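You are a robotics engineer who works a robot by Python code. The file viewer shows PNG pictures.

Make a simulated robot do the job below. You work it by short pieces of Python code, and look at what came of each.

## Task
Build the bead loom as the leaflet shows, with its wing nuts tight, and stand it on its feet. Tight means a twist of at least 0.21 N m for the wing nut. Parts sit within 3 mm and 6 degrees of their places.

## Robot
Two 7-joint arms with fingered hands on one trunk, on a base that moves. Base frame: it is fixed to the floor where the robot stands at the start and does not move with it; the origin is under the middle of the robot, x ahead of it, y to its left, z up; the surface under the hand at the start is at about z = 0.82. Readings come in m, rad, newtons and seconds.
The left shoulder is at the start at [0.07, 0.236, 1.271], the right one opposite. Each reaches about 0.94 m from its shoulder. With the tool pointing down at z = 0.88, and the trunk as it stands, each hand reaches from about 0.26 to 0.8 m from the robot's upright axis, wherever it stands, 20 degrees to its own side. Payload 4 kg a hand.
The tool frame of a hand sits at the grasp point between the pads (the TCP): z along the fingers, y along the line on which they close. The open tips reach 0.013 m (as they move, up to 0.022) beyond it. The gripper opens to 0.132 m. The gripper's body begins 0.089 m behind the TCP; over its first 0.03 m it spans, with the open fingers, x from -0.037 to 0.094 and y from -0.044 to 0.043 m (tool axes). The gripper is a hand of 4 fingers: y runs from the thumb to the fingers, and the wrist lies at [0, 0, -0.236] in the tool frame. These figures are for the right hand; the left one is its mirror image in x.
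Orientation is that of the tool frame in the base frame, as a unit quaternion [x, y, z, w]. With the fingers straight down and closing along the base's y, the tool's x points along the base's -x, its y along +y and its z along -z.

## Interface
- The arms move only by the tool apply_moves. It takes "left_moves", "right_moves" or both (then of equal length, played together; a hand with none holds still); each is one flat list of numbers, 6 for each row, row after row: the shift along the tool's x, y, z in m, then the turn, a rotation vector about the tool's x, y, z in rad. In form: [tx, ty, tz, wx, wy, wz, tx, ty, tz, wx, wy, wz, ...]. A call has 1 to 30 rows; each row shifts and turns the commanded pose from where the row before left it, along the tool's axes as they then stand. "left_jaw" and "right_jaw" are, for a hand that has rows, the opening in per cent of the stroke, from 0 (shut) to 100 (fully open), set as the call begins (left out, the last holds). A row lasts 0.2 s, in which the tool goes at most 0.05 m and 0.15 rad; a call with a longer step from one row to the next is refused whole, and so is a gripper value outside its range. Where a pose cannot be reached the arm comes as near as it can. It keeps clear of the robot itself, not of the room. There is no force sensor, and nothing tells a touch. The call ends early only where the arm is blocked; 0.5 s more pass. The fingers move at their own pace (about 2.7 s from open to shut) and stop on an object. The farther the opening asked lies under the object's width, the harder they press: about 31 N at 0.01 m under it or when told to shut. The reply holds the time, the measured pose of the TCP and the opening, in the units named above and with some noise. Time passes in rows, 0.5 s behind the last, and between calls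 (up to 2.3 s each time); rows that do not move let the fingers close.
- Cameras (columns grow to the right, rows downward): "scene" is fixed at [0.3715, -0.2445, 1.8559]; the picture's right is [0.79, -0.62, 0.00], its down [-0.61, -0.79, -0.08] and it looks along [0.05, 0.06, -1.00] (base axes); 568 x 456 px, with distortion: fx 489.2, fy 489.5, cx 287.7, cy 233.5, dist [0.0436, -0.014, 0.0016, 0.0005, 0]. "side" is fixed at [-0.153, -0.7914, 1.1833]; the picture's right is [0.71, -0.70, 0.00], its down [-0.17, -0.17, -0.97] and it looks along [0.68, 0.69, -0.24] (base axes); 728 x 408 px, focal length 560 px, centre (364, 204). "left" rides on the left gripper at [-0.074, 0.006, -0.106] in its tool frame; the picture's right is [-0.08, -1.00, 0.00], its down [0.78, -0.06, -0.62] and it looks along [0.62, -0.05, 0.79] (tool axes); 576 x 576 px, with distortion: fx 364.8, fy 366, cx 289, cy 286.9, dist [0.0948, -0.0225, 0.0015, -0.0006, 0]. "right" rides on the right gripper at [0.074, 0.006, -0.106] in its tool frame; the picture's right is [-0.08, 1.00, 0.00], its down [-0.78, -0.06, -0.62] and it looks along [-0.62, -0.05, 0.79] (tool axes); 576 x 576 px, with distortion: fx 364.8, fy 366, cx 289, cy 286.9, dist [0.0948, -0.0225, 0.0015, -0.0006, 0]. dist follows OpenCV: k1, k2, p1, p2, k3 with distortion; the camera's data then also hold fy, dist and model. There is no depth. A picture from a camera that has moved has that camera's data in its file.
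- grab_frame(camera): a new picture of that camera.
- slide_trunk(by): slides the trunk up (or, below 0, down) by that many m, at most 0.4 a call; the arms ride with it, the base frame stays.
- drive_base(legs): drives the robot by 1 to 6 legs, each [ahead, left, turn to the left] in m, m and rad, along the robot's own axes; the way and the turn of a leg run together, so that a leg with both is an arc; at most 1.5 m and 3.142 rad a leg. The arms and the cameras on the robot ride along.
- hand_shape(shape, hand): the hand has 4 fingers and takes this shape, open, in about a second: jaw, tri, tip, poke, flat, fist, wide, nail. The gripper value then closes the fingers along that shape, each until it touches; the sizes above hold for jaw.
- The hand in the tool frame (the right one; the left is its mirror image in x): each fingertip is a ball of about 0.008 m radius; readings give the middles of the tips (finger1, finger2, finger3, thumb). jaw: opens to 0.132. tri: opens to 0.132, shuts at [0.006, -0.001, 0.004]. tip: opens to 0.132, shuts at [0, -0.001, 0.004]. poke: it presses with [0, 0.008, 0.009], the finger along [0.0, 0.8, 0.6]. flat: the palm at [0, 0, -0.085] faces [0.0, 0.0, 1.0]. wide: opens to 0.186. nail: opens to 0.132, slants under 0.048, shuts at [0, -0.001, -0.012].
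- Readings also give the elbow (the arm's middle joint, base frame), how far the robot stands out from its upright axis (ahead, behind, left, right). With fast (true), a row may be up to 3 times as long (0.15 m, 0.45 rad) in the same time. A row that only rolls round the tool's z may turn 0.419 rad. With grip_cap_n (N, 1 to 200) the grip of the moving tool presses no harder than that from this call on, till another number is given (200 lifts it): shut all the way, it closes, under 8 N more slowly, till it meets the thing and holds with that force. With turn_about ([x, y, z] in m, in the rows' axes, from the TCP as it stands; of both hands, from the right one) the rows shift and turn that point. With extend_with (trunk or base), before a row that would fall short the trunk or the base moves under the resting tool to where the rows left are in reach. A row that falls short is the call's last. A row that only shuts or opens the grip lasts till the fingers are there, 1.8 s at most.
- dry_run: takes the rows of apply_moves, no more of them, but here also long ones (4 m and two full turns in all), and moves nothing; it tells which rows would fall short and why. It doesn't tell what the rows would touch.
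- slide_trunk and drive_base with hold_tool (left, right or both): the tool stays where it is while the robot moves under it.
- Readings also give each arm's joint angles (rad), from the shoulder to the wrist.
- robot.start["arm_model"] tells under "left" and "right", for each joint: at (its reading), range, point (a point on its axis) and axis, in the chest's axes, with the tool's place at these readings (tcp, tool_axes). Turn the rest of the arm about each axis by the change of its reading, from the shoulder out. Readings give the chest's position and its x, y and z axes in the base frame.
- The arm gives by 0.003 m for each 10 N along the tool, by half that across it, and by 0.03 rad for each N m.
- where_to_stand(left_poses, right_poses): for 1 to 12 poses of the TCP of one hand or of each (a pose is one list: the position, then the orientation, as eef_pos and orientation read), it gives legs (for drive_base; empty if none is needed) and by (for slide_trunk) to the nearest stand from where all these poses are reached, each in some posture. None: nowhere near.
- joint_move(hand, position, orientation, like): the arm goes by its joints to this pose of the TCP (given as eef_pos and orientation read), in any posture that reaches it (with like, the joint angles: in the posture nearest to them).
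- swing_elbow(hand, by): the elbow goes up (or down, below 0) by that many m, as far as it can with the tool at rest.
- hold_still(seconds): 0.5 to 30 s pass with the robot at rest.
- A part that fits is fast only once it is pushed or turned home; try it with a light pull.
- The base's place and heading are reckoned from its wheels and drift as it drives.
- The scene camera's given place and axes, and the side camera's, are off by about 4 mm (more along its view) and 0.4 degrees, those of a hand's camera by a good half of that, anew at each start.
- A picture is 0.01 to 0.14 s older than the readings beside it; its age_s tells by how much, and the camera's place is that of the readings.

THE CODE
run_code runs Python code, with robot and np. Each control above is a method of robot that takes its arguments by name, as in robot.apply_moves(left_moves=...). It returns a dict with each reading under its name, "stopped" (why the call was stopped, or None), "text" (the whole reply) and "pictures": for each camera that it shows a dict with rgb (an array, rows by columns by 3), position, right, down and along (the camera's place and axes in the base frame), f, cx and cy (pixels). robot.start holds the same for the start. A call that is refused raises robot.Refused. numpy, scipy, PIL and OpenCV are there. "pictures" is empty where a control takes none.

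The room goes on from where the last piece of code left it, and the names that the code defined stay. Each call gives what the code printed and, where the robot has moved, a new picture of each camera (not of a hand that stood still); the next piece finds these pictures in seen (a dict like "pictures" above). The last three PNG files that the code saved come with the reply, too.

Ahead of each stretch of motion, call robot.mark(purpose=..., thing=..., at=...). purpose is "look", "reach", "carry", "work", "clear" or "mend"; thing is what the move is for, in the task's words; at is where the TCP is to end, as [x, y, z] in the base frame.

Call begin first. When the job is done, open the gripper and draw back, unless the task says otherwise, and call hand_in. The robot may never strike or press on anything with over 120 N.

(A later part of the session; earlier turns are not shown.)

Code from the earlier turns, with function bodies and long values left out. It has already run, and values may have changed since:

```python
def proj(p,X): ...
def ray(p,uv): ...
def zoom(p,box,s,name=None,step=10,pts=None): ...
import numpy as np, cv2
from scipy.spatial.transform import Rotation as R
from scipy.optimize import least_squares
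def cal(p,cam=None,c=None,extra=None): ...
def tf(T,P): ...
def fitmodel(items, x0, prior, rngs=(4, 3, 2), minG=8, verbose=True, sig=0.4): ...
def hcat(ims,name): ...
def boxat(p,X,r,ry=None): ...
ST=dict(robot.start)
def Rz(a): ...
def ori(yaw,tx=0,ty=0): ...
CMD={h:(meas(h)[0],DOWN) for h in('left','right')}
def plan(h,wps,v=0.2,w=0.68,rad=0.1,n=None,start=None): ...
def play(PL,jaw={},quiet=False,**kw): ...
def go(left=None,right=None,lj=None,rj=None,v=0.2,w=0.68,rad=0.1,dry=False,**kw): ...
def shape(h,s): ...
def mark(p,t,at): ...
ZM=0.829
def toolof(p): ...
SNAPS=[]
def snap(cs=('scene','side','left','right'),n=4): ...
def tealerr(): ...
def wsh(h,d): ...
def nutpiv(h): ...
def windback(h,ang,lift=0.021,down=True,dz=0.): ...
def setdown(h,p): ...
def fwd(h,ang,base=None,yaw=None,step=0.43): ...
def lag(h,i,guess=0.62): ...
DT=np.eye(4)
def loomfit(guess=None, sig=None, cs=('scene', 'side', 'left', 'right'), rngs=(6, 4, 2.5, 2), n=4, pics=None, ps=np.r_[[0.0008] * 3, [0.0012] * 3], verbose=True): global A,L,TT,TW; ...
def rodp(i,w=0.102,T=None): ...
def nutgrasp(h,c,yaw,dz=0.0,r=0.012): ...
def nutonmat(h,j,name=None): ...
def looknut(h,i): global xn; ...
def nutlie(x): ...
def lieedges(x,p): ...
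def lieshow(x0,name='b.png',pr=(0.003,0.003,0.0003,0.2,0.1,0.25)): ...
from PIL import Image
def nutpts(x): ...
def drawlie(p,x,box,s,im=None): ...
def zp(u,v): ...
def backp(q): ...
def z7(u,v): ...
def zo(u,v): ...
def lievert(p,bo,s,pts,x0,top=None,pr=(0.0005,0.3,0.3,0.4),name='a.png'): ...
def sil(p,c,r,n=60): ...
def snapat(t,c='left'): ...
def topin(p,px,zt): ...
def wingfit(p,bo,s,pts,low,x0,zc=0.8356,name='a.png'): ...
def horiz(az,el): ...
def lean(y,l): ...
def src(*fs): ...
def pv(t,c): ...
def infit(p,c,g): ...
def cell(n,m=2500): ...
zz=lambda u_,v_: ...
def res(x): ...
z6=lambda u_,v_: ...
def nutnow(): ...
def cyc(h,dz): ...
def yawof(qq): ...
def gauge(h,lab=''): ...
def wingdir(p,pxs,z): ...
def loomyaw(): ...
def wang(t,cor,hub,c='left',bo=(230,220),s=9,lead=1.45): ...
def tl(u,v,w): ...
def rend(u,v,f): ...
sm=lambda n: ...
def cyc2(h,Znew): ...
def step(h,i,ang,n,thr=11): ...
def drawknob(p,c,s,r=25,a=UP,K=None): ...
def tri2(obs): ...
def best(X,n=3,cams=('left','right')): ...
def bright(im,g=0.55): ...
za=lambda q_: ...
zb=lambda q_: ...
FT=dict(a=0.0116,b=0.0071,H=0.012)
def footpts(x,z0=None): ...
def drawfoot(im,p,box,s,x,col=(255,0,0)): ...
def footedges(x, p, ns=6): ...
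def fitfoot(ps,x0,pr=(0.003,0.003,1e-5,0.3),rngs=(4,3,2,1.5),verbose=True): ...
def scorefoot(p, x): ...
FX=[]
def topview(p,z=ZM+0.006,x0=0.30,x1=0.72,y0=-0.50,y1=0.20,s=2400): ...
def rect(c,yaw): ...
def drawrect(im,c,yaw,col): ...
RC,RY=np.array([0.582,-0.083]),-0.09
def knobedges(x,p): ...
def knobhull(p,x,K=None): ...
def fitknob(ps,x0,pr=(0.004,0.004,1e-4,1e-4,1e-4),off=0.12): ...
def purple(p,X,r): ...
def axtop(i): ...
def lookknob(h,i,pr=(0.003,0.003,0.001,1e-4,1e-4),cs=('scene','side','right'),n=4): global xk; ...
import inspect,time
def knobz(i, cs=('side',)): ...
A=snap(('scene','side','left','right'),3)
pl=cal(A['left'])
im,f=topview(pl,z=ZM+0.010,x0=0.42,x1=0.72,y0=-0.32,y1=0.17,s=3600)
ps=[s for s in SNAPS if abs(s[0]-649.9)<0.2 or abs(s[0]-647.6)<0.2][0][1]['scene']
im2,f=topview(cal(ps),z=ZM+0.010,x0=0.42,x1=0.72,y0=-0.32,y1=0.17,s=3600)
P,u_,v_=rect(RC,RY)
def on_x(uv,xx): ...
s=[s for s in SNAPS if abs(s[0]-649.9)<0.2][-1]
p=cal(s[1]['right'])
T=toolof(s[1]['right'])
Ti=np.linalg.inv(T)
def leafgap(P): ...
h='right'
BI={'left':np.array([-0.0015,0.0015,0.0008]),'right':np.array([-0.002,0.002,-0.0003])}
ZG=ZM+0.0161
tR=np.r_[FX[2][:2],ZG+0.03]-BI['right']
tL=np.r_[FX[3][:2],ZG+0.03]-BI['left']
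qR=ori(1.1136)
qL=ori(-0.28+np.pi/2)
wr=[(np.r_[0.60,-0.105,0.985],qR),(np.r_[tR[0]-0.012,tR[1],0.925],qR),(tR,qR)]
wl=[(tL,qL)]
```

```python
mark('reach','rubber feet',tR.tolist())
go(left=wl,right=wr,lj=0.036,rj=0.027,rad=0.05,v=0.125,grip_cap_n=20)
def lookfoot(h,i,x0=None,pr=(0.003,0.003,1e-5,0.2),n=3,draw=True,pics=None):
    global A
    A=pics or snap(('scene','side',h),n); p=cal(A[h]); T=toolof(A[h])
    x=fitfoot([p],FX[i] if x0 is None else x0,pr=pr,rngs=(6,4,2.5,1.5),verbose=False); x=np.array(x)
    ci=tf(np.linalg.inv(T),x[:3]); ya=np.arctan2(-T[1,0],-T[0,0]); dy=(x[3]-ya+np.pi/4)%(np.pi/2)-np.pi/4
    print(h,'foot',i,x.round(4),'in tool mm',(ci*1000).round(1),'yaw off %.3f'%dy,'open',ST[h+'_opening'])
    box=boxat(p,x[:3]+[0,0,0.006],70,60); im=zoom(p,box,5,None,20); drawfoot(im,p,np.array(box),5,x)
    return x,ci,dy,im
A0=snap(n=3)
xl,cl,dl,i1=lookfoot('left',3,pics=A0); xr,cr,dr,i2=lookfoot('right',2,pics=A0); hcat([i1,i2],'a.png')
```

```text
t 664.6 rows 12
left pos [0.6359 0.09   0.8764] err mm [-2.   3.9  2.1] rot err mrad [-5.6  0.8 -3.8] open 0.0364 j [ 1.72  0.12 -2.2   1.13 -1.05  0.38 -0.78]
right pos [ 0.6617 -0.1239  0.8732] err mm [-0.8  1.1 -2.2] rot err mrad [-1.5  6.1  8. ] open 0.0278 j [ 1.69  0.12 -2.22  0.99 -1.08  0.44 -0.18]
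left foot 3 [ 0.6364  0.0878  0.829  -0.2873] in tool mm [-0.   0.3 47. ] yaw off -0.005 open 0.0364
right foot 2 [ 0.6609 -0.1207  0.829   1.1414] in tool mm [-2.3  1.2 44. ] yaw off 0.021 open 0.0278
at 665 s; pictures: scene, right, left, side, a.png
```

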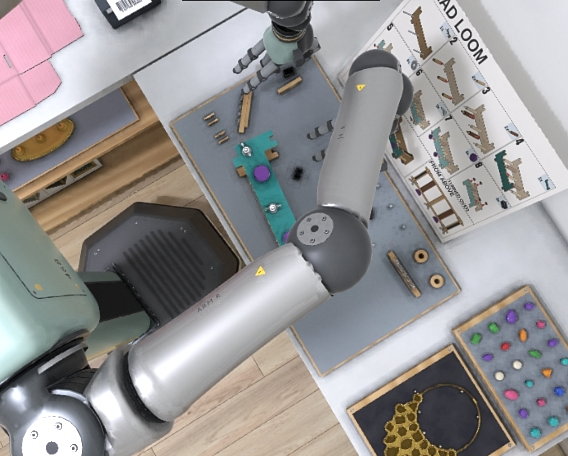

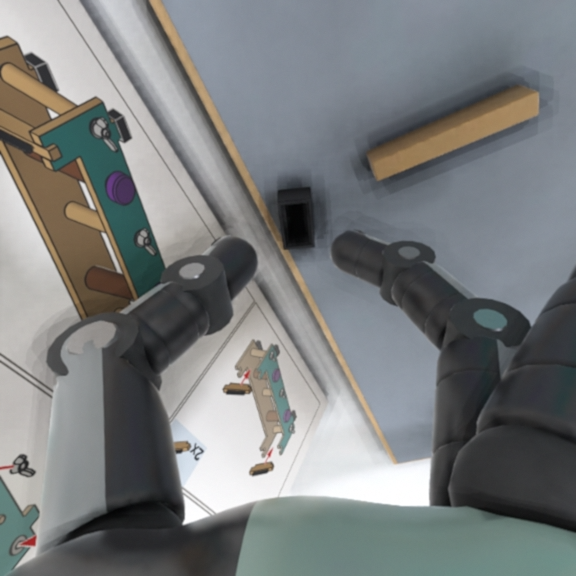

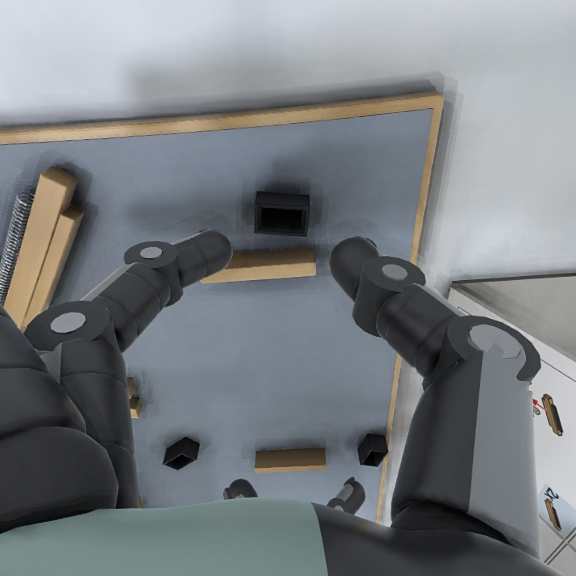

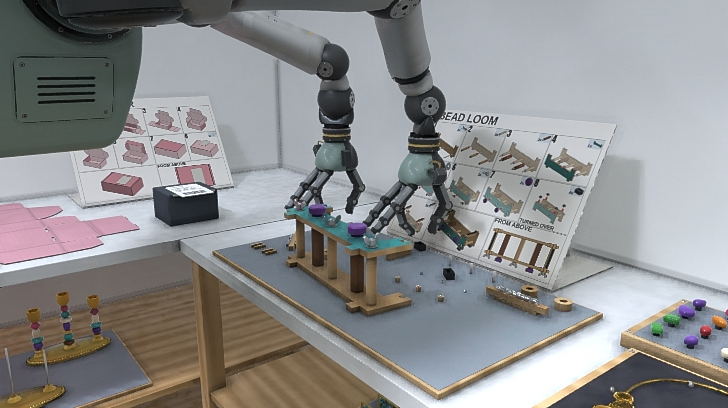

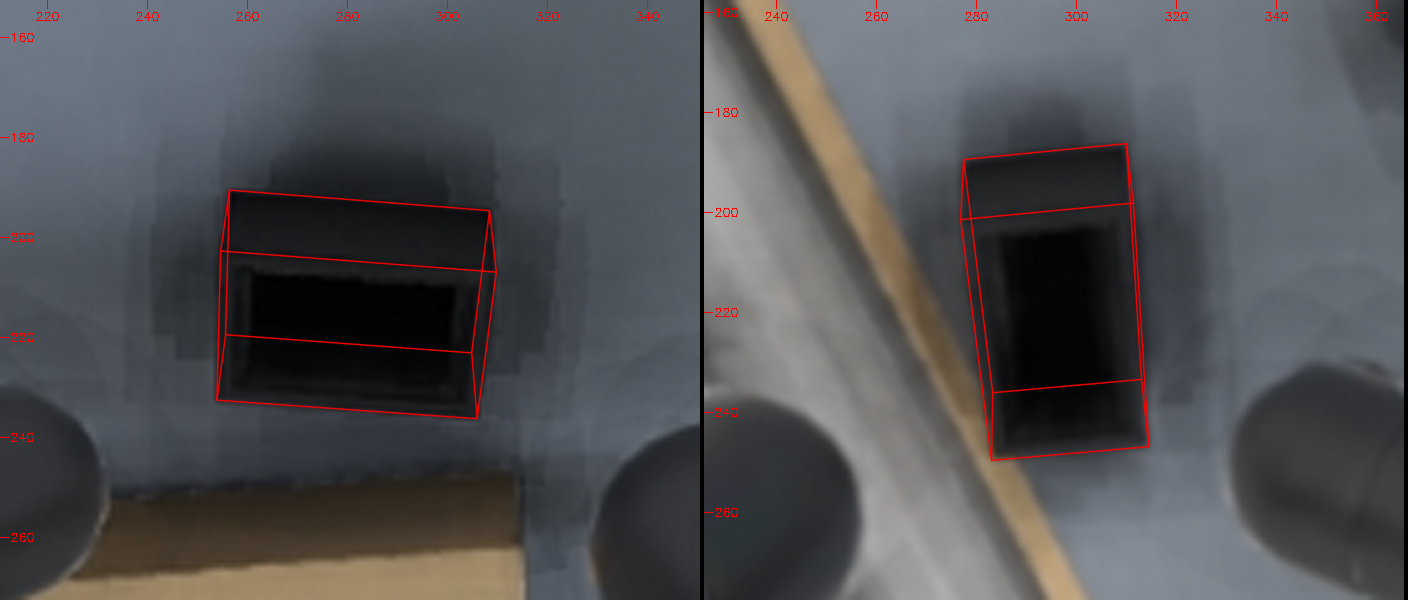

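```python
def over(h,ci,dy,dz):
    p,q=CMD[h]; d=q.apply([ci[0],ci[1],0]); d[2]=-dz; return (p+d,Rz(dy)*q if isinstance(Rz(0.),R) else R.from_rotvec([0,0,dy])*q)
gl=over('left',cl,dl,0.0305); gr=over('right',cr,dr,0.0275)
mark('reach','rubber feet',gr[0].tolist())
up=lambda g,d:(g[0]+[0,0,d],g[1])
play({'left':[up(gl,0.014),up(gl,0.004),gl],'right':[up(gr,0.012),up(gr,0.004),gr]})
A0=snap(n=3)
xl,cl,dl,i1=lookfoot('left',3,xl,pics=A0); xr,cr,dr,i2=lookfoot('right',2,xr,pics=A0); hcat([i1,i2],'a.png'); print(ST['left_fingertips'],ST['right_fingertips'])
```

```text
t 666.5 rows 3
left pos [0.6375 0.0895 0.8452] err mm [-0.1  3.3  1.4] rot err mrad [-5.6  0.8  0.8] open 0.0364 j [ 1.66  0.1  -2.22  1.08 -1.02  0.36 -0.8 ]
right pos [ 0.6605 -0.122   0.8471] err mm [-1.9  0.4 -0.8] rot err mrad [ 6.1  1.5 -0.2] open 0.0279 j [ 1.64  0.11 -2.23  0.96 -1.03  0.41 -0.19]
left foot 3 [ 0.6356  0.0881  0.829  -0.2826] in tool mm [-0.3  1.  16.1] yaw off -0.001 open 0.0364
right foot 2 [ 0.6615 -0.1213  0.829   1.1368] in tool mm [ 0.5 -1.  17.5] yaw off 0.000 open 0.0279
[[-0.0229, 0.1038, -0.0123], [-0.0002, 0.0256, 0.0051], [0.0229, 0.1025, -0.0124], [0.0001, -0.0288, 0.0026]] [[0.0226, 0.1023, -0.0123], [-0.0004, 0.0215, 0.0051], [-0.0232, 0.1025, -0.0124], [-0.0003, -0.0222, 0.0034]]
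at 666 s; pictures: scene, right, left, side, a.png
```

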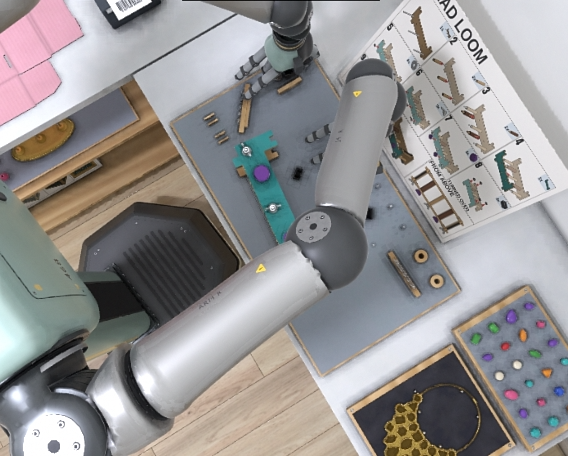

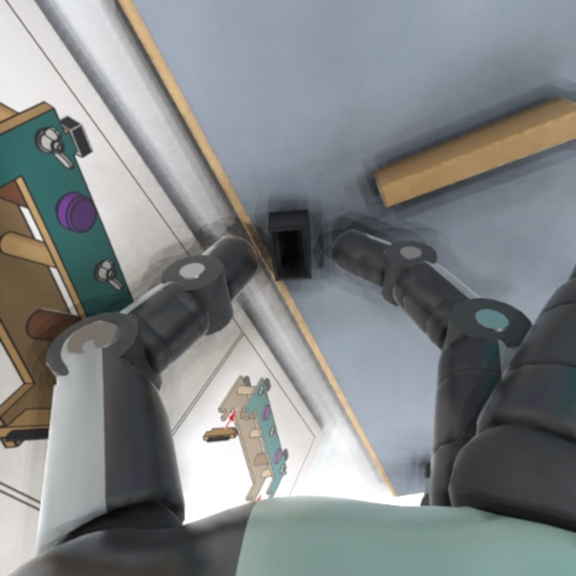

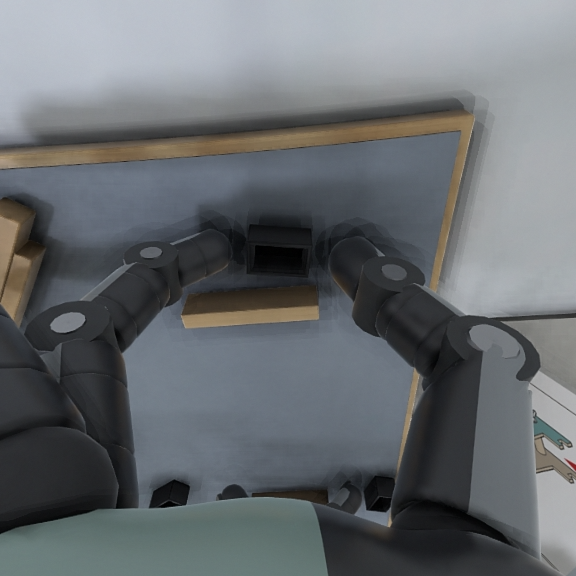

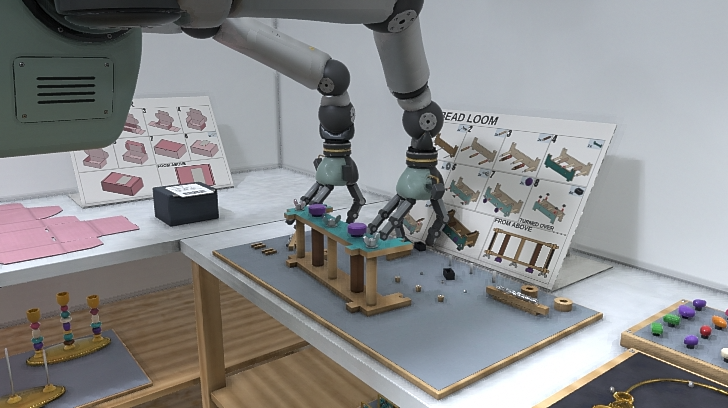

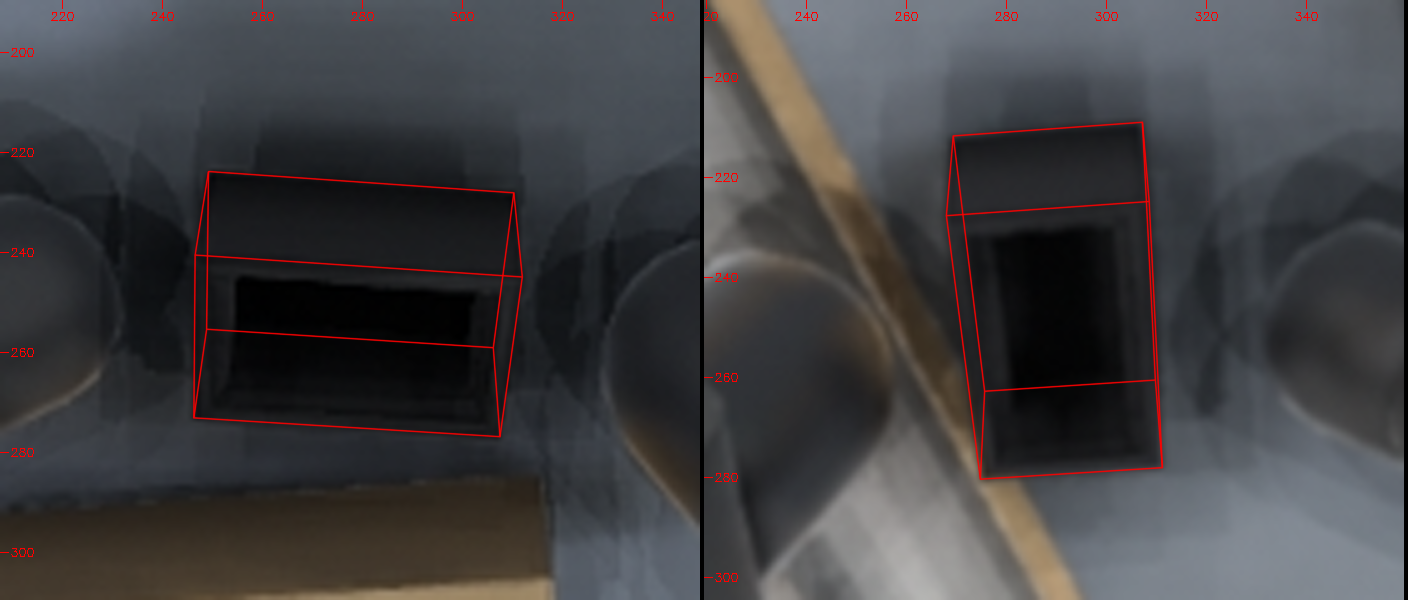

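```python
g=wsh('right',[0,0,-1.7])
play({'left':[CMD['left']]*2,'right':[g,g]},{'left':0.020,'right':0.011},grip_cap_n=8)
A0=snap(n=3)
xl,cl,dl,i1=lookfoot('left',3,xl,pics=A0); xr,cr,dr,i2=lookfoot('right',2,xr,pics=A0); hcat([i1,i2],'a.png'); print(ST['left_fingertips'],ST['right_fingertips'])
```

```text
t 667.3 rows 2
left pos [0.6375 0.0895 0.8452] err mm [-0.1  3.3  1.4] rot err mrad [-5.6  0.8  0.8] open 0.0238 j [ 1.66  0.1  -2.22  1.08 -1.02  0.36 -0.8 ]
right pos [ 0.6604 -0.1201  0.8455] err mm [-2.   2.3 -0.7] rot err mrad [ 6.1  1.5 -0.2] open 0.015 j [ 1.63  0.11 -2.24  0.96 -1.03  0.41 -0.19]
left foot 3 [ 0.6366  0.0878  0.829  -0.2744] in tool mm [-0.3 -0.1 16.1] yaw off 0.008 open 0.0238
right foot 2 [ 0.662  -0.1212  0.829   1.1435] in tool mm [-0.2 -2.4 17.5] yaw off 0.006 open 0.015
[[-0.0229, 0.1038, -0.0123], [-0.0002, 0.0191, 0.005], [0.0229, 0.1025, -0.0124], [-0.0001, -0.0211, 0.0024]] [[0.0226, 0.1023, -0.0112], [-0.0001, 0.0151, 0.0052], [-0.0232, 0.1025, -0.0124], [-0.0004, -0.0176, 0.003]]
at 667 s; pictures: scene, right, left, side, a.png
```

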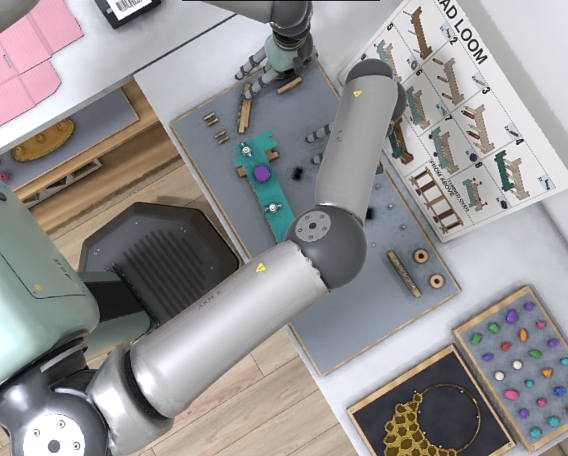

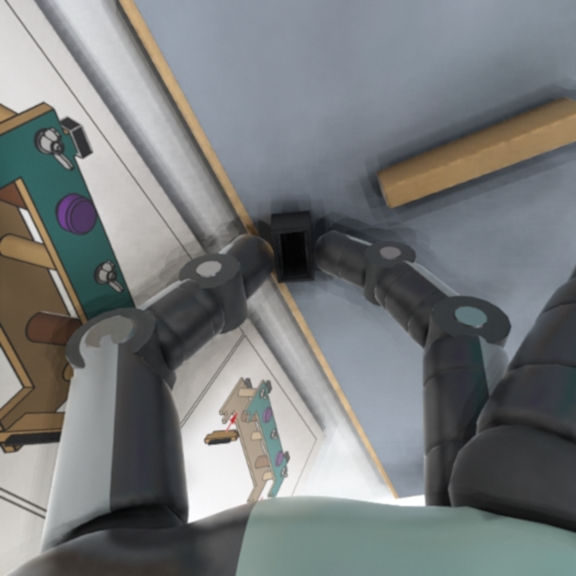

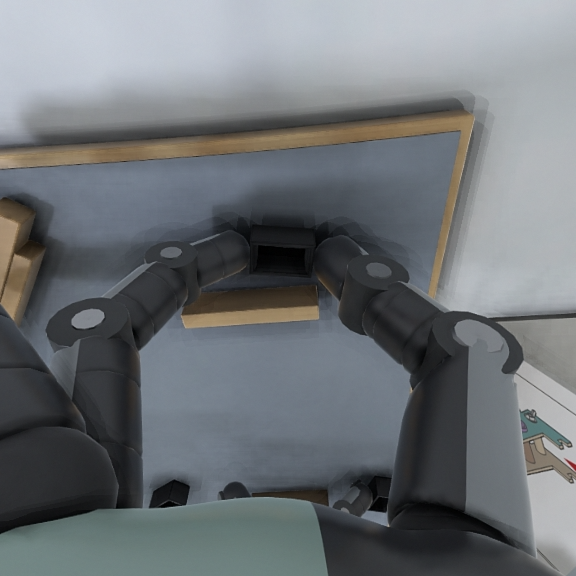

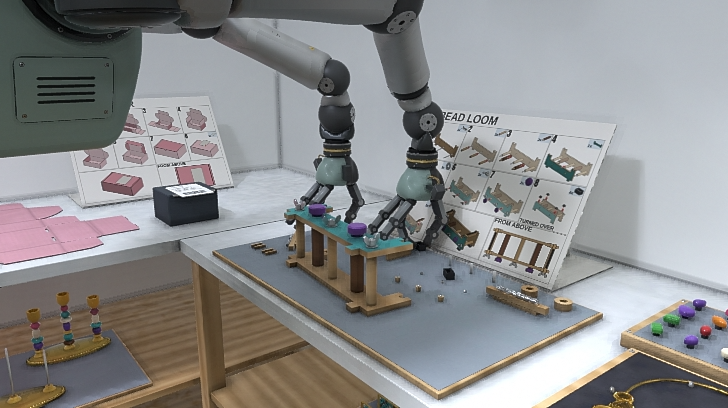

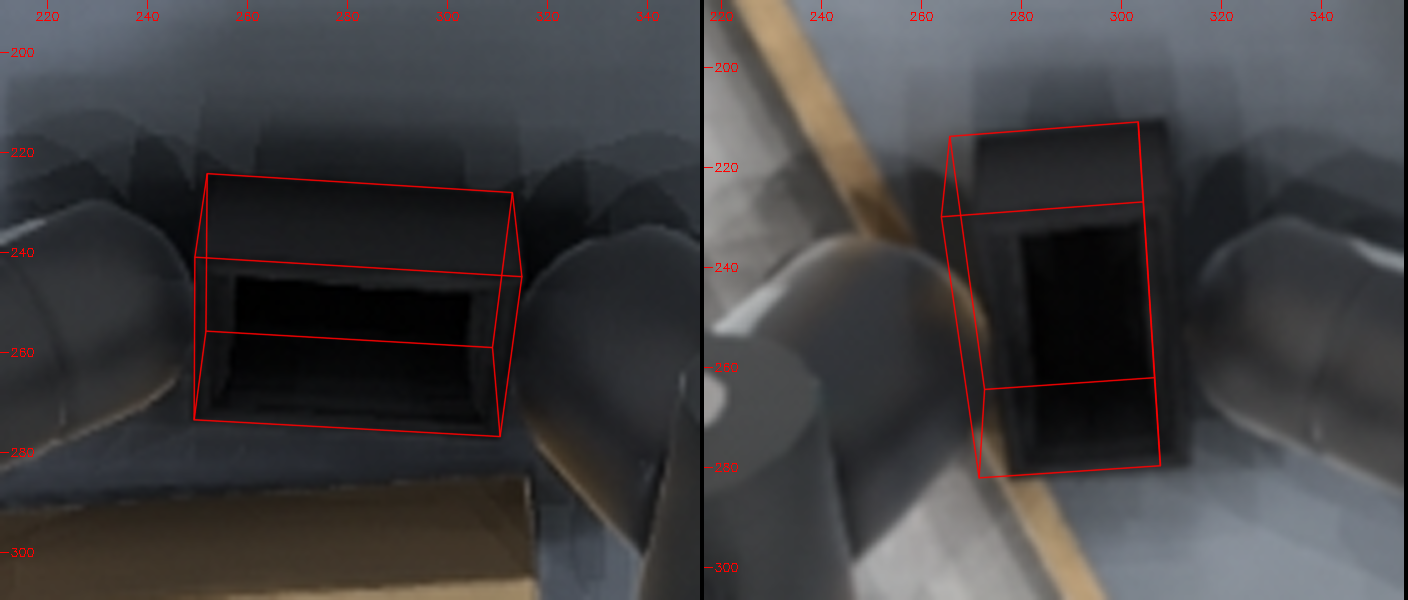

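```python
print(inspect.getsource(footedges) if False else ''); 
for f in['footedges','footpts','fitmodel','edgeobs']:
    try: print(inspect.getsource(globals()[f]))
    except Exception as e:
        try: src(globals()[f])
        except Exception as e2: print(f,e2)
def segd(P,a,b):
    a,b,P=np.array(a),np.array(b),np.array(P); t=np.clip((P-a)@(b-a)/max((b-a)@(b-a),1e-12),0,1); return np.linalg.norm(P-a-t*(b-a))
OBS={'railL':((0.5945,0.0665),(0.6435,0.0615),0.0055),'railR':((0.5725,-0.122),(0.6225,-0.128),0.0055),'bar':((0.548,0.117),(0.479,0.050),0.0065),'bar2':((0.544,0.103),(0.490,0.051),0.0045),
 'pin1':((0.632,-0.219),)*2+(0.002,),'pin2':((0.627,-0.269),)*2+(0.002,),'lp1':((0.561,-0.21),)*2+(0.002,),'lp2':((0.555,-0.26),)*2+(0.002,),'st1':((0.506,-0.205),)*2+(0.005,),'st2':((0.501,-0.253),)*2+(0.005,)}
def clear(poses,half,ext=(),bias=(0,0,0)):
    best={}
    for k,(p,q) in enumerate(poses):
        p=p+bias
        for nm,c,r in(('fing',half+0.0085,0.0085),('thumb',-half-0.0105,0.0105),('foot',0,0.0136)):
            P=(p+q.apply([0,c,0]))[:2]
            for o,(a,b,rr) in list(OBS.items())+list(ext):
                d=segd(P,a,b)-rr-r
                if d<0.008 and d<best.get((nm,o),(1,))[0]: best[(nm,o)]=(round(d,4),k)
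    return best
FR,u_,v_=rect(RC,RY)
zl=CMD['left'][0][2]+0.0008; zr=CMD['right'][0][2]+0.0015
bl=np.array([-0.001,0.002,0]); br=np.array([-0.001,0.001,0])
W=lambda x,y,z,yaw,b:(np.array([x,y,z])-b,ori(yaw))
wl=[W(0.624,0.096,zl,1.05,bl),W(0.603,0.101,zl,0.55,bl),W(0.574,0.099,zl,0.1,bl),W(0.566,0.070,zl,RY,bl),W(*FR[0][:2],zl,RY,bl)]
wr=[W(0.652,-0.155,zr,1.25,br),W(*FR[1+2][:2],zr-0.0007,RY+np.pi/2,br)]
PLl=plan('left',wl,v=0.06,w=0.6,rad=0.012); PLr=plan('right',wr,v=0.06,w=0.6,rad=0.02); print(len(PLl),len(PLr),type(PLl[0]))
print(clear(PLl,0.0116,bias=bl)); print(clear(PLr,0.0071,bias=br))
go(left=wl,right=wr,v=0.06,w=0.6,rad=0.012,dry=True)
```

```text
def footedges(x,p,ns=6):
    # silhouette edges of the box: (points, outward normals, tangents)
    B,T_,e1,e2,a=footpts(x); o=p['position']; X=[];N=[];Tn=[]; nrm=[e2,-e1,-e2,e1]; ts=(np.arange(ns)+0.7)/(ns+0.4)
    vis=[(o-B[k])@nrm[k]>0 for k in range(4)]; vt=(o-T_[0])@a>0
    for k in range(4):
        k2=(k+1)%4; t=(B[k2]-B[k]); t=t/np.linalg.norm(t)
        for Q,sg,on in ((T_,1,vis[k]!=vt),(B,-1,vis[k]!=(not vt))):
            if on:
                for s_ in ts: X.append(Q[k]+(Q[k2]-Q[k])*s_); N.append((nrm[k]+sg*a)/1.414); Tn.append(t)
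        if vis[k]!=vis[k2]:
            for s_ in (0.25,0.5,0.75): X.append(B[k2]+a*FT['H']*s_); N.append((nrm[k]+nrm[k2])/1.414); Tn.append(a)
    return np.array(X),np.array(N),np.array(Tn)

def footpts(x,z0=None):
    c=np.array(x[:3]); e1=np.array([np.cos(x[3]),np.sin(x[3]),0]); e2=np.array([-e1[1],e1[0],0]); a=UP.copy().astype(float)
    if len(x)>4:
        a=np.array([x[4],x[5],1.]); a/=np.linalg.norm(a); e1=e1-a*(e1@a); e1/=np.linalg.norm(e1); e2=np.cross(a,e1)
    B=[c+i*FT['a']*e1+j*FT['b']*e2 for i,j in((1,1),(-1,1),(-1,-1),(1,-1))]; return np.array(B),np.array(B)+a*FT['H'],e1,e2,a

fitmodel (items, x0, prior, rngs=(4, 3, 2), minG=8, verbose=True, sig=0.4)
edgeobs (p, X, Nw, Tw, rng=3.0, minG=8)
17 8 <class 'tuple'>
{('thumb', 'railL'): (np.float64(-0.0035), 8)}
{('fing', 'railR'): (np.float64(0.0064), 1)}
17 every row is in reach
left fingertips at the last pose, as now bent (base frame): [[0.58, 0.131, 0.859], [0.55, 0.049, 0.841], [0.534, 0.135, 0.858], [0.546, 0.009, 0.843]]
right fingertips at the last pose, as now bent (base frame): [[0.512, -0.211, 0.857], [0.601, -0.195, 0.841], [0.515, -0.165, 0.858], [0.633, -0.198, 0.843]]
at 667 s; pictures: scene, side
```

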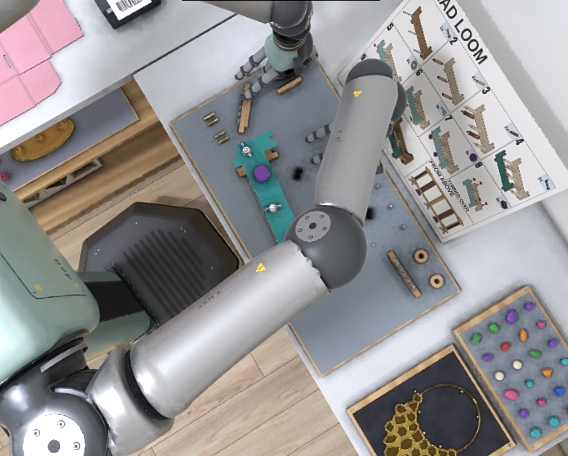

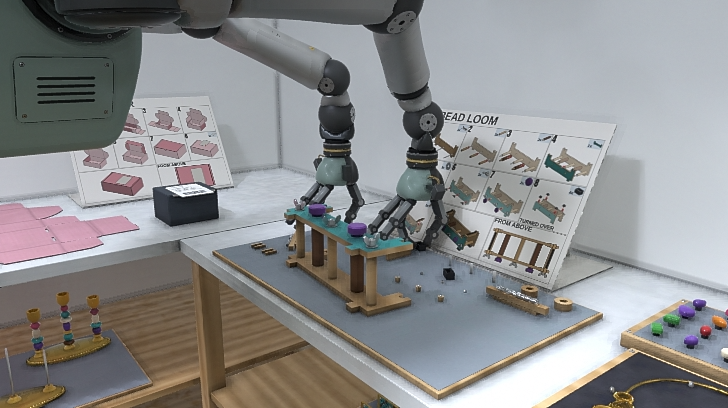

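```python
def minclear(poses,half,bias):
    c=clear(poses,half,bias=bias); m=min([v[0] for v in c.values()]+[0.008])
    e=min((0.1265-0.118*((p+bias+q.apply([0,half+0.0085,0]))[0]-0.60))-(p+bias+q.apply([0,half+0.0085,0]))[1] for p,q in poses)
    return m,e
rng=np.random.default_rng(0); x=np.array([0.622,0.098,1.05,0.598,0.104,0.6,0.571,0.101,0.15,0.565,0.070]); best=-1
mk=lambda x:[W(x[0],x[1],zl,x[2],bl),W(x[3],x[4],zl,x[5],bl),W(x[6],x[7],zl,x[8],bl),W(x[9],x[10],zl,RY,bl),W(*FR[0][:2],zl,RY,bl)]
for it in range(300):
    y=x+rng.normal(size=11)*np.array([2,2,60,2,2,60,2,2,60,2,2])*0.001*(it>0)
    P_=plan('left',mk(y),v=0.06,w=0.6,rad=0.012,n=30); m,e=minclear(P_,0.0116,bl); sc=min(m,e+0.003)
    if sc>best: best,x=sc,y
print(best,x.round(3)); wl=mk(x); P_=plan('left',wl,v=0.06,w=0.6,rad=0.012); print(len(P_),clear(P_,0.0116,bias=bl),minclear(P_,0.0116,bl))
```

```text
0.0062 [0.627 0.096 1.323 0.585 0.11  0.948 0.574 0.107 0.134 0.565 0.073]
19 {('fing', 'bar'): (np.float64(0.0063), 4), ('thumb', 'railL'): (np.float64(0.0067), 9), ('foot', 'bar'): (np.float64(0.0078), 11)} (np.float64(0.0063), np.float64(0.0034322560462307916))
at 667 s; pictures: none, as the robot has not moved
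```

```python
mark('carry','rubber feet',FR[0].tolist())
go(left=wl,right=wr,v=0.06,w=0.6,rad=0.012)
def footedges2(x,p,ns=8):
    # silhouette edges, without those that a fingertip ball may touch or hide
    X,N,Tn=footedges(x,p,ns); h=p['cam']
    if h in('left','right'):
        T=toolof(p); tips=np.array(ST[h+'_fingertips']); keep=np.ones(len(X),bool); uv=proj(p,X)
        for t,r in((tips[1],0.0075),(tips[3],0.0095)):
            c=tf(T,t); keep&=np.linalg.norm(uv-np.ravel(proj(p,c[None])),axis=1)>p['f']*r/np.linalg.norm(c-p['position'])+5
        X,N,Tn=X[keep],N[keep],Tn[keep]
    return X,N,Tn
def lookheld(h,dirn,pics,zfree=0.001):
    p=cal(pics[h]); T=toolof(pics[h]); ya=np.arctan2(-T[1,0],-T[0,0]); x0=np.r_[tf(T,[0,0,0.016])[:2],ZM,ya+dirn]
    x=np.array(fitmodel([(p,footedges2)],x0,(0.003,0.003,zfree,0.2),(5,3,2,1.5),verbose=False))
    ci=tf(np.linalg.inv(T),x[:3]); print(h,x.round(4),'in tool mm',(ci*1000).round(1),'yaw off %.3f'%(x[3]-ya-dirn),'open',ST[h+'_opening'],'tcp z %.4f'%T[2,3])
    box=boxat(p,x[:3]+[0,0,0.006],70,60); im=zoom(p,box,5,None,20); drawfoot(im,p,np.array(box),5,x); return x,im
A0=snap(n=3); xl,i1=lookheld('left',np.pi/2,A0); xr,i2=lookheld('right',0,A0); hcat([i1,i2],'a.png'); print(FR[0],FR[3])
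```

```text
t 672.3 rows 19
left pos [0.5499 0.0311 0.8448] err mm [1.3 2.5 0.2] rot err mrad [ 0.3  6.  -0. ] open 0.0212 j [ 1.72  0.09 -2.2   1.44 -0.98  0.22 -1.87]
right pos [ 0.6166 -0.1969  0.8464] err mm [-0.8  0.7 -0.6] rot err mrad [4.7 9.7 0.9] open 0.0123 j [ 1.68  0.39 -2.18  1.28 -1.04  0.25 -0.55]
Traceback (most recent call last):
  File "code348", line 17, in <module>
    A0=snap(n=3); xl,i1=lookheld('left',np.pi/2,A0); xr,i2=lookheld('right',0,A0); hcat([i1,i2],'a.png'); print(FR[0],FR[3])
                        ~~~~~~~~^^^^^^^^^^^^^^^^^^^
  File "code348", line 14, in lookheld
    x=np.array(fitmodel([(p,footedges2)],x0,(0.003,0.003,zfree,0.2),(5,3,2,1.5),verbose=False))
               ~~~~~~~~^^^^^^^^^^^^^^^^^^^^^^^^^^^^^^^^^^^^^^^^^^^^^^^^^^^^^^^^^^^^^^^^^^^^^^^
ValueError: operands could not be broadcast together with shapes (20,2) (19,2)
at 672 s; pictures: scene, right, left, side
```

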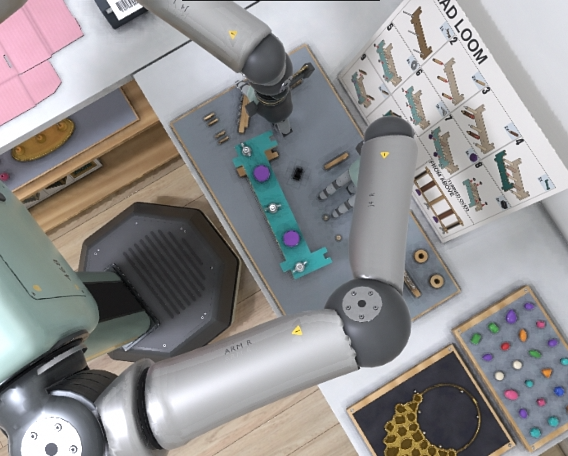

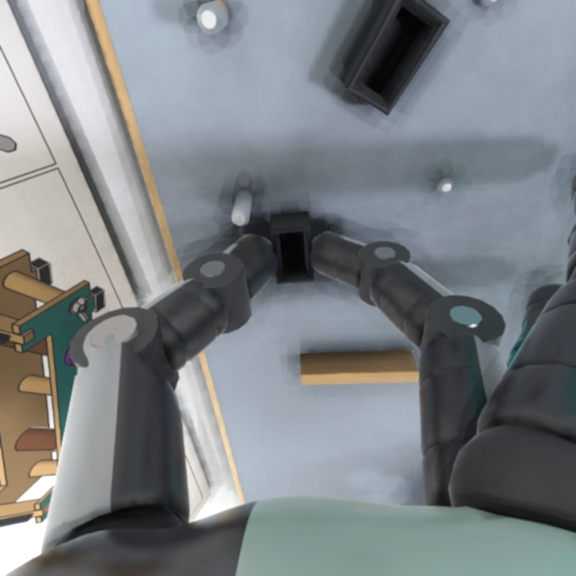

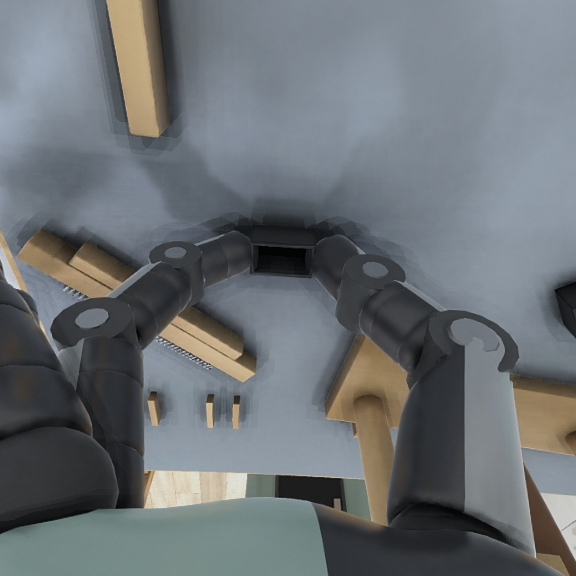

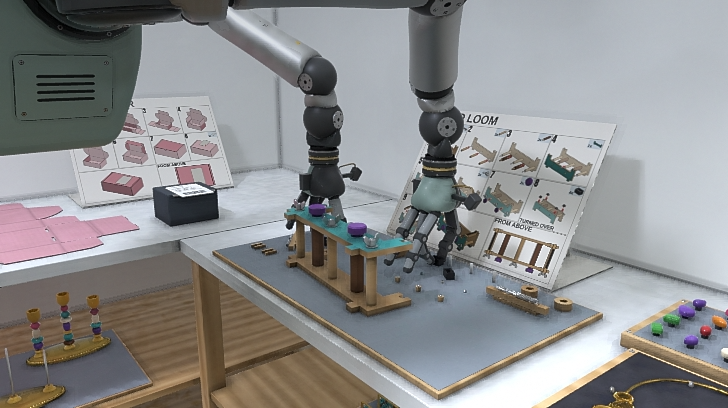

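```python
def boxedges(c,yaw,a,b,H,o,ns=(8,4,2)):
    e1=np.array([np.cos(yaw),np.sin(yaw),0]); e2=np.array([-e1[1],e1[0],0]); up=np.array([0,0,1.])
    B=np.array([c+i*a*e1+j*b*e2 for i,j in((1,1),(-1,1),(-1,-1),(1,-1))]); T_=B+up*H; nrm=[e2,-e1,-e2,e1]
    vis=o if isinstance(o,list) else [(o-B[k])@nrm[k]>0 for k in range(4)]
    X=[];N=[];Tn=[]
    for k in range(4):
        k2=(k+1)%4; t=B[k2]-B[k]; t=t/np.linalg.norm(t); n=ns[k%2]; Q,sg=(B,-1) if vis[k] else (T_,1)
        for s_ in (np.arange(n)+0.8)/(n+0.6): X.append(Q[k]+(Q[k2]-Q[k])*s_); N.append((nrm[k]+sg*up)/1.414); Tn.append(t)
        if vis[k]!=vis[k2]:
            for s_ in (np.arange(ns[2])+1)/(ns[2]+1): X.append(B[k2]+up*H*s_); N.append((nrm[k]+nrm[k2])/1.414); Tn.append(up)
    return np.array(X),np.array(N),np.array(Tn),[bool(v) for v in vis]
def o_rail(x,o): return boxedges(np.r_[x[:2],ZM],x[2],x[3],x[4],x[5],o,(12,4,2))
def o_foot(x,o): return boxedges(np.r_[x[:2],ZM+x[3]],x[2],FT['a'],FT['b'],FT['H'],o,(8,6,2))
def o_mat(x,o):
    # inner edge of the wooden border (felt edge): far side and left side; x = corner x,y,yaw
    e1=np.array([np.cos(x[2]),np.sin(x[2]),0]); e2=np.array([-e1[1],e1[0],0]); c=np.r_[x[:2],ZM]
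    s1=np.linspace(0.005,0.5,60); s2=np.linspace(0.005,0.30,40)
    return np.vstack([c-e2*s1[:,None],c-e1*s2[:,None]]),np.vstack([[e1]*60,[e2]*40]),np.vstack([[e2]*60,[e1]*40]),o
def sample(im,uv): return cv2.remap(im.astype(np.float32),uv[None,:,0].astype(np.float32),uv[None,:,1].astype(np.float32),cv2.INTER_LINEAR,borderValue=0)[0]
def obsedge(p,X,N,Tn,kind,rng):
    # kind: 'dark' (black inside, mat outside), 'wood' (wood inside, mat outside), 'felt' (mat inside, wood outside)
    uv=proj(p,X); t=proj(p,X+Tn*0.0005)-uv; t/=np.linalg.norm(t,axis=1)[:,None]+1e-12; n=np.c_[-t[:,1],t[:,0]]; n*=np.sign(((proj(p,X+N*0.0005)-uv)*n).sum(1))[:,None]
    im=p['rgb'].astype(np.float32); H_,W_=im.shape[:2]; ok=(uv[:,0]>6)&(uv[:,1]>6)&(uv[:,0]<W_-7)&(uv[:,1]<H_-7)&((X-p['position'])@np.array(p['along'])>0.03)
    d=(X-p['position'])/np.linalg.norm(X-p['position'],axis=1)[:,None]; ok&=d@np.array(p['along'])>0.6
    uv=np.where(ok[:,None],uv,50.); n=np.nan_to_num(n); t=np.nan_to_num(t)
    ss=np.arange(-rng-2,rng+2.01,0.25); P=uv[:,None]+ss[None,:,None]*n[:,None]
    C=np.mean([sample(im,(P+k*t[:,None]).reshape(-1,2)).reshape(len(X),len(ss),3) for k in(-0.7,0,0.7)],0)
    if kind=='dark': F=C.mean(2)
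    else: F=(C[...,2]-C[...,0])*(1 if kind=='wood' else -1)
    G=F[:,4:]-F[:,:-4]; s2=ss[2:-2]; G=np.where(np.abs(s2)<=rng,G,-1e3); k=G.argmax(1); i=np.arange(len(X)); kk=np.clip(k,1,len(s2)-2)
    a,b,c=G[i,kk-1],G[i,kk],G[i,kk+1]; g=ok&(a>-500)&(c>-500)&(b>(9 if kind=='dark' else 8)); off=s2[kk]+0.25*np.clip((a-c)/(2*(a-2*b+c)-1e-9),-1,1)
    e=uv+off[:,None]*n; ci=sample(im,e-n*2.0); co=sample(im,e+n*2.2); ismat=lambda c:(c[:,2]-c[:,0]>4)&(c.mean(1)>50); iswood=lambda c:c[:,0]-c[:,2]>12
    g&=(ismat(co)&(ci.mean(1)<0.72*co.mean(1))) if kind=='dark' else (ismat(co)&iswood(ci)) if kind=='wood' else (ismat(ci)&iswood(co))
    return e,n,g
def bundle(pics,objs,rngs=(5,3,2),verbose=True):
    # pics: [(picture, [object names], sigma6 or None)], objs: name -> dict(f,x,s,kind); updates x in place
    names=list(objs); off=np.cumsum([0]+[len(objs[k]['x']) for k in names]); no=off[-1]
    x0=np.r_[np.concatenate([objs[k].get('x0',objs[k]['x']) for k in names]),np.zeros(6*len(pics))]; sg=np.r_[np.concatenate([objs[k]['s'] for k in names]),np.concatenate([s for _,_,s in pics])]
    x=np.r_[np.concatenate([objs[k]['x'] for k in names]),np.zeros(6*len(pics))]; ox=lambda x,k:x[off[names.index(k)]:off[names.index(k)+1]]
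    cam=lambda x,j:cal(pics[j][0],extra=x[no+6*j:no+6*j+6])
    for rng in rngs:
        M=[]
        for j,(p,ks,_) in enumerate(pics):
            q=cal(p,extra=x[no+6*j:no+6*j+6]); r_=rng if p['cam'] in('left','right') else min(rng,2)
            for k in ks:
                X,N,Tn,vis=objs[k]['f'](ox(x,k),np.array(q['position'])); e,n,g=obsedge(q,X,N,Tn,objs[k]['kind'],r_)
                if g.sum()>=3: M.append((j,k,vis,e[g],n[g],g))
        def res(x,split=False):
            Q=[cam(x,j) for j in range(len(pics))]; cache={}; r=[]
            for j,k,vis,e,n,g in M:
                key=(k,tuple(vis) if isinstance(vis,list) else 0)
                if key not in cache: cache[key]=objs[k]['f'](ox(x,k),vis)[0]
                r.append(((proj(Q[j],cache[key][g])-e)*n).sum(1)/0.4)
            if split: return r
            r=np.concatenate(r); return np.r_[np.sign(r)*np.sqrt(np.log1p(r*r)),(x-x0)/sg]
        sol=least_squares(res,x,x_scale=np.minimum(sg,0.01),max_nfev=12); x=sol.x
    cov=np.linalg.inv(sol.jac.T@sol.jac); sd=np.sqrt(np.diag(cov)); rr=res(x,True)
    for k in names: objs[k]['x']=ox(x,k).copy(); objs[k]['sd']=ox(sd,k)
    if verbose:
        for j,(p,_,_) in enumerate(pics): print(' ',j,p['cam'],(x[no+6*j:no+6*j+6]*1000).round(1),[(m[1],len(r),round(float(np.median(r))*0.4,2),round(float(np.median(np.abs(r)))*0.4,2)) for m,r in zip(M,rr) if m[0]==j])
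        for k in names: print(' ',k,objs[k]['x'].round(4),(objs[k]['sd']*1000).round(1)[:3])
    return [cam(x,j) for j in range(len(pics))]
def foot_obj(x,y,yaw,s=0.003,sz=1e-5): return dict(f=o_foot,x=np.array([x,y,yaw,0.]),s=np.array([s,s,0.15,sz]),kind='dark')
OB={'railL':dict(f=o_rail,x=np.array([0.619,0.064,-0.118,0.029,0.004,0.013]),s=np.array([.003,.003,.03,.002,.001,.002]),kind='wood'),
    'railR':dict(f=o_rail,x=np.array([0.5975,-0.125,-0.118,0.029,0.004,0.013]),s=np.array([.003,.003,.03,.002,.001,.002]),kind='wood'),
    'mat':dict(f=o_mat,x=np.array([0.699,0.113,-0.118]),s=np.array([.004,.004,.01]),kind='felt'),
    'F1':foot_obj(0.5165,-0.0963,0.55),'F2':foot_obj(0.5806,-0.2534,0.866),'F3o':foot_obj(0.6612,-0.121,1.137),'F4o':foot_obj(0.6364,0.0878,-0.285)}
def S(t,c): return [s for s in SNAPS if abs(s[0]-t)<0.15 and c in s[1]][-1][1][c]
sh=np.r_[[0.0012]*3,[0.002]*3]; s0=np.r_[[0.0002]*3,[0.0002]*3]; al=['railL','railR','mat','F1','F2','F3o','F4o']
pics=[(S(658.7,'scene'),['railL','railR','mat','F2','F3o'],s0),(S(647.6,'scene'),['railL','mat','F1'],s0),(S(658.7,'left'),al,sh),(S(664.6,'left'),al,sh),(S(664.6,'right'),al,sh),(S(645.2,'right'),['railR','F1'],sh),(S(658.7,'right'),['railR','F1','mat'],sh),(S(647.6,'right'),al,sh)]
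t0=time.time(); Q=bundle(pics,OB,rngs=(7,4,2.5)); print(time.time()-t0)
```

```text
0 scene [-0. -0. -0.  0. -0. -0.] [('railL', 36, 0.08, 0.22), ('railR', 36, 0.09, 0.14), ('mat', 74, 0.07, 0.08), ('F2', 32, 0.13, 0.19), ('F3o', 21, -0.09, 0.21)]
  1 scene [ 0.  -0.1 -0.   0.1 -0.   0. ] [('railL', 36, -0.05, 0.26), ('mat', 60, 0.06, 0.09), ('F1', 32, 0.08, 0.26)]
  2 left [-1.4 -1.1  0.5 -2.3 -0.9  0. ] [('railL', 19, -0.16, 0.25), ('railR', 36, -0.02, 0.19), ('mat', 71, 0.01, 0.16), ('F1', 32, 0.1, 0.11), ('F2', 32, 0.03, 0.08), ('F3o', 24, 0.04, 0.1), ('F4o', 20, 0.07, 0.2)]
  3 left [-0.8  0.4  1.7  1.6 -1.5 -0. ] [('railL', 18, 0.11, 0.17), ('railR', 31, -0.03, 0.22), ('mat', 56, 0.01, 0.16), ('F1', 32, 0.08, 0.12), ('F3o', 18, -0.12, 0.2), ('F4o', 23, -0.1, 0.17)]
  4 right [-0.5 -1.2  0.1  1.6  0.5  0.9] [('railR', 30, -0.02, 0.07), ('mat', 34, -0.03, 0.06), ('F3o', 20, 0.06, 0.24)]
  5 right [-0.9 -1.1  1.   1.1 -0.3 -1.6] [('railR', 36, 0.01, 0.15), ('F1', 12, 0.16, 0.16)]
  6 right [-0.7 -0.9 -2.  -1.7  1.3  1.3] [('railR', 11, 0.04, 0.15), ('F1', 16, -0.02, 0.13), ('mat', 33, 0.01, 0.1)]
  7 right [-0.3 -1.5  0.8 -0.6  1.5  1.4] [('railL', 29, -0.02, 0.34), ('railR', 18, -0.04, 0.15), ('mat', 38, -0.08, 0.11), ('F3o', 15, 0.02, 0.11), ('F4o', 8, -0.06, 0.14)]
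  railL [ 0.6185  0.0643 -0.12    0.0274  0.0033  0.0149] [0.2 0.2 3.8]
  railR [ 0.5959 -0.1241 -0.1186  0.0276  0.0039  0.013 ] [0.2 0.2 2.1]
  mat [ 0.6999  0.1149 -0.1181] [0.2 0.2 0.4]
  F1 [ 0.5161 -0.0955  0.5426  0.    ] [0.2 0.2 5.7]
  F2 [ 0.5806 -0.2533  0.8963 -0.    ] [ 0.2  0.3 17.2]
  F3o [ 0.6604 -0.1224  1.1429  0.    ] [0.2 0.2 5.4]
  F4o [ 0.6353  0.0877 -0.29    0.    ] [0.2 0.2 7.3]
15.856689691543579
at 672 s; pictures: none, as the robot has not moved
```

```python
for k in('railL','railR'): OB[k]['x0']=np.r_[OB[k]['x'][:3],0.0275,0.0038,0.0133]; OB[k]['s']=np.array([.003,.003,.03,.0002,.0002,.0003])
OB['NL']=foot_obj(0.5499,0.0311,RY+np.pi/2,sz=0.0005); OB['FRt']=foot_obj(0.6166,-0.1969,RY+np.pi/2,sz=0.0005)
A0=snap(n=4)
pics2=pics+[(A0['left'],['railL','NL','F1','mat'],sh),(A0['right'],['railR','FRt','F2','mat'],sh),(A0['scene'],['railL','railR','mat','F1'],s0)]
Q=bundle(pics2,OB,rngs=(6,3,2))
def drawobj(q,k,r=70,s=5):
    x=OB[k]['x']; box=boxat(q,np.r_[x[:2],ZM+0.006],r,int(r*0.85)); im=zoom(q,box,s,None,20); drawfoot(im,q,np.array(box),s,np.r_[x[:2],ZM+x[3],x[2]]); return im
hcat([drawobj(Q[-3],'NL'),drawobj(Q[-2],'FRt')],'a.png')
d=OB['NL']['x'][:2]-OB['FRt']['x'][:2]; print('diag',np.linalg.norm(d),np.hypot(0.22,0.089),DT[2,3])
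```

```text
0 scene [-0. -0.  0.  0. -0. -0.] [('railL', 36, 0.2, 0.37), ('railR', 36, 0.09, 0.19), ('mat', 74, 0.06, 0.07), ('F2', 32, 0.14, 0.32), ('F3o', 21, -0.04, 0.22)]
  1 scene [ 0. -0. -0.  0.  0.  0.] [('railL', 35, -0.04, 0.37), ('mat', 60, 0.06, 0.09), ('F1', 32, 0.05, 0.23)]
  2 left [-1.2 -0.5  0.4 -0.9 -1.4 -0.2] [('railL', 19, -0.1, 0.15), ('railR', 36, -0.03, 0.19), ('mat', 71, 0.02, 0.18), ('F1', 32, 0.11, 0.11), ('F2', 32, 0.02, 0.09), ('F3o', 24, 0.04, 0.08), ('F4o', 22, -0.01, 0.21)]
  3 left [-0.7  0.2  1.9  0.6 -1.9  0. ] [('railL', 19, 0.03, 0.15), ('railR', 31, -0.03, 0.18), ('mat', 56, 0.04, 0.15), ('F1', 32, 0.09, 0.15), ('F3o', 18, -0.11, 0.22), ('F4o', 23, -0.07, 0.17)]
  4 right [-0.5 -1.3  0.   1.5  0.5  0.8] [('railR', 31, 0.02, 0.13), ('mat', 34, -0.03, 0.08), ('F3o', 20, 0.08, 0.21)]
  5 right [-0.9 -1.2  1.   1.2 -0.3 -1.9] [('railR', 36, -0.01, 0.16), ('F1', 12, 0.16, 0.16)]
  6 right [-0.7 -1.1 -2.2 -1.9  1.3  1.2] [('railR', 10, -0.01, 0.23), ('F1', 16, 0.0, 0.17), ('mat', 34, 0.03, 0.07)]
  7 right [-0.1 -1.4  1.   0.1  0.8  1.1] [('railL', 30, 0.11, 0.36), ('railR', 18, -0.06, 0.17), ('mat', 38, -0.06, 0.08), ('F3o', 15, 0.04, 0.14), ('F4o', 8, 0.04, 0.09)]
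  8 left [-0.2 -0.5  1.3 -0.1 -0.6 -0.3] [('railL', 14, 0.05, 0.07), ('NL', 8, 0.03, 0.24), ('F1', 11, 0.03, 0.09), ('mat', 5, -0.02, 0.23)]
  9 right [-0.5 -0.8 -0.1 -2.8  2.4  0.1] [('railR', 32, -0.09, 0.16), ('FRt', 20, -0.11, 0.18), ('F2', 14, -0.03, 0.08), ('mat', 31, -0.04, 0.08)]
  10 scene [-0.1 -0.1 -0.1  0.1 -0.1  0. ] [('railL', 6, -0.1, 0.17), ('railR', 36, 0.13, 0.23), ('mat', 59, 0.05, 0.06), ('F1', 32, -0.05, 0.22)]
  railL [ 0.6185  0.0639 -0.1214  0.0276  0.0038  0.0137] [0.2 0.2 2.9]
  railR [ 0.5959 -0.1242 -0.1183  0.0276  0.0039  0.013 ] [0.2 0.2 1.9]
  mat [ 0.6999  0.1148 -0.1182] [0.2 0.2 0.4]
  F1 [ 0.5161 -0.0956  0.545   0.    ] [0.2 0.2 4.6]
  F2 [ 0.5806 -0.2527  0.9064  0.    ] [0.2 0.2 5.8]
  F3o [ 0.6604 -0.1224  1.1435  0.    ] [0.2 0.2 5.4]
  F4o [ 0.6353  0.0876 -0.2854  0.    ] [0.2 0.2 6.8]
  NL [0.5473 0.0315 1.4631 0.0001] [ 0.6  3.  13.2]
  FRt [ 0.6158 -0.1977  1.5066  0.0007] [0.2 0.3 6.8]
diag 0.23917909580751687 0.23732045845227925 0.0888
at 672 s; pictures: a.png
```

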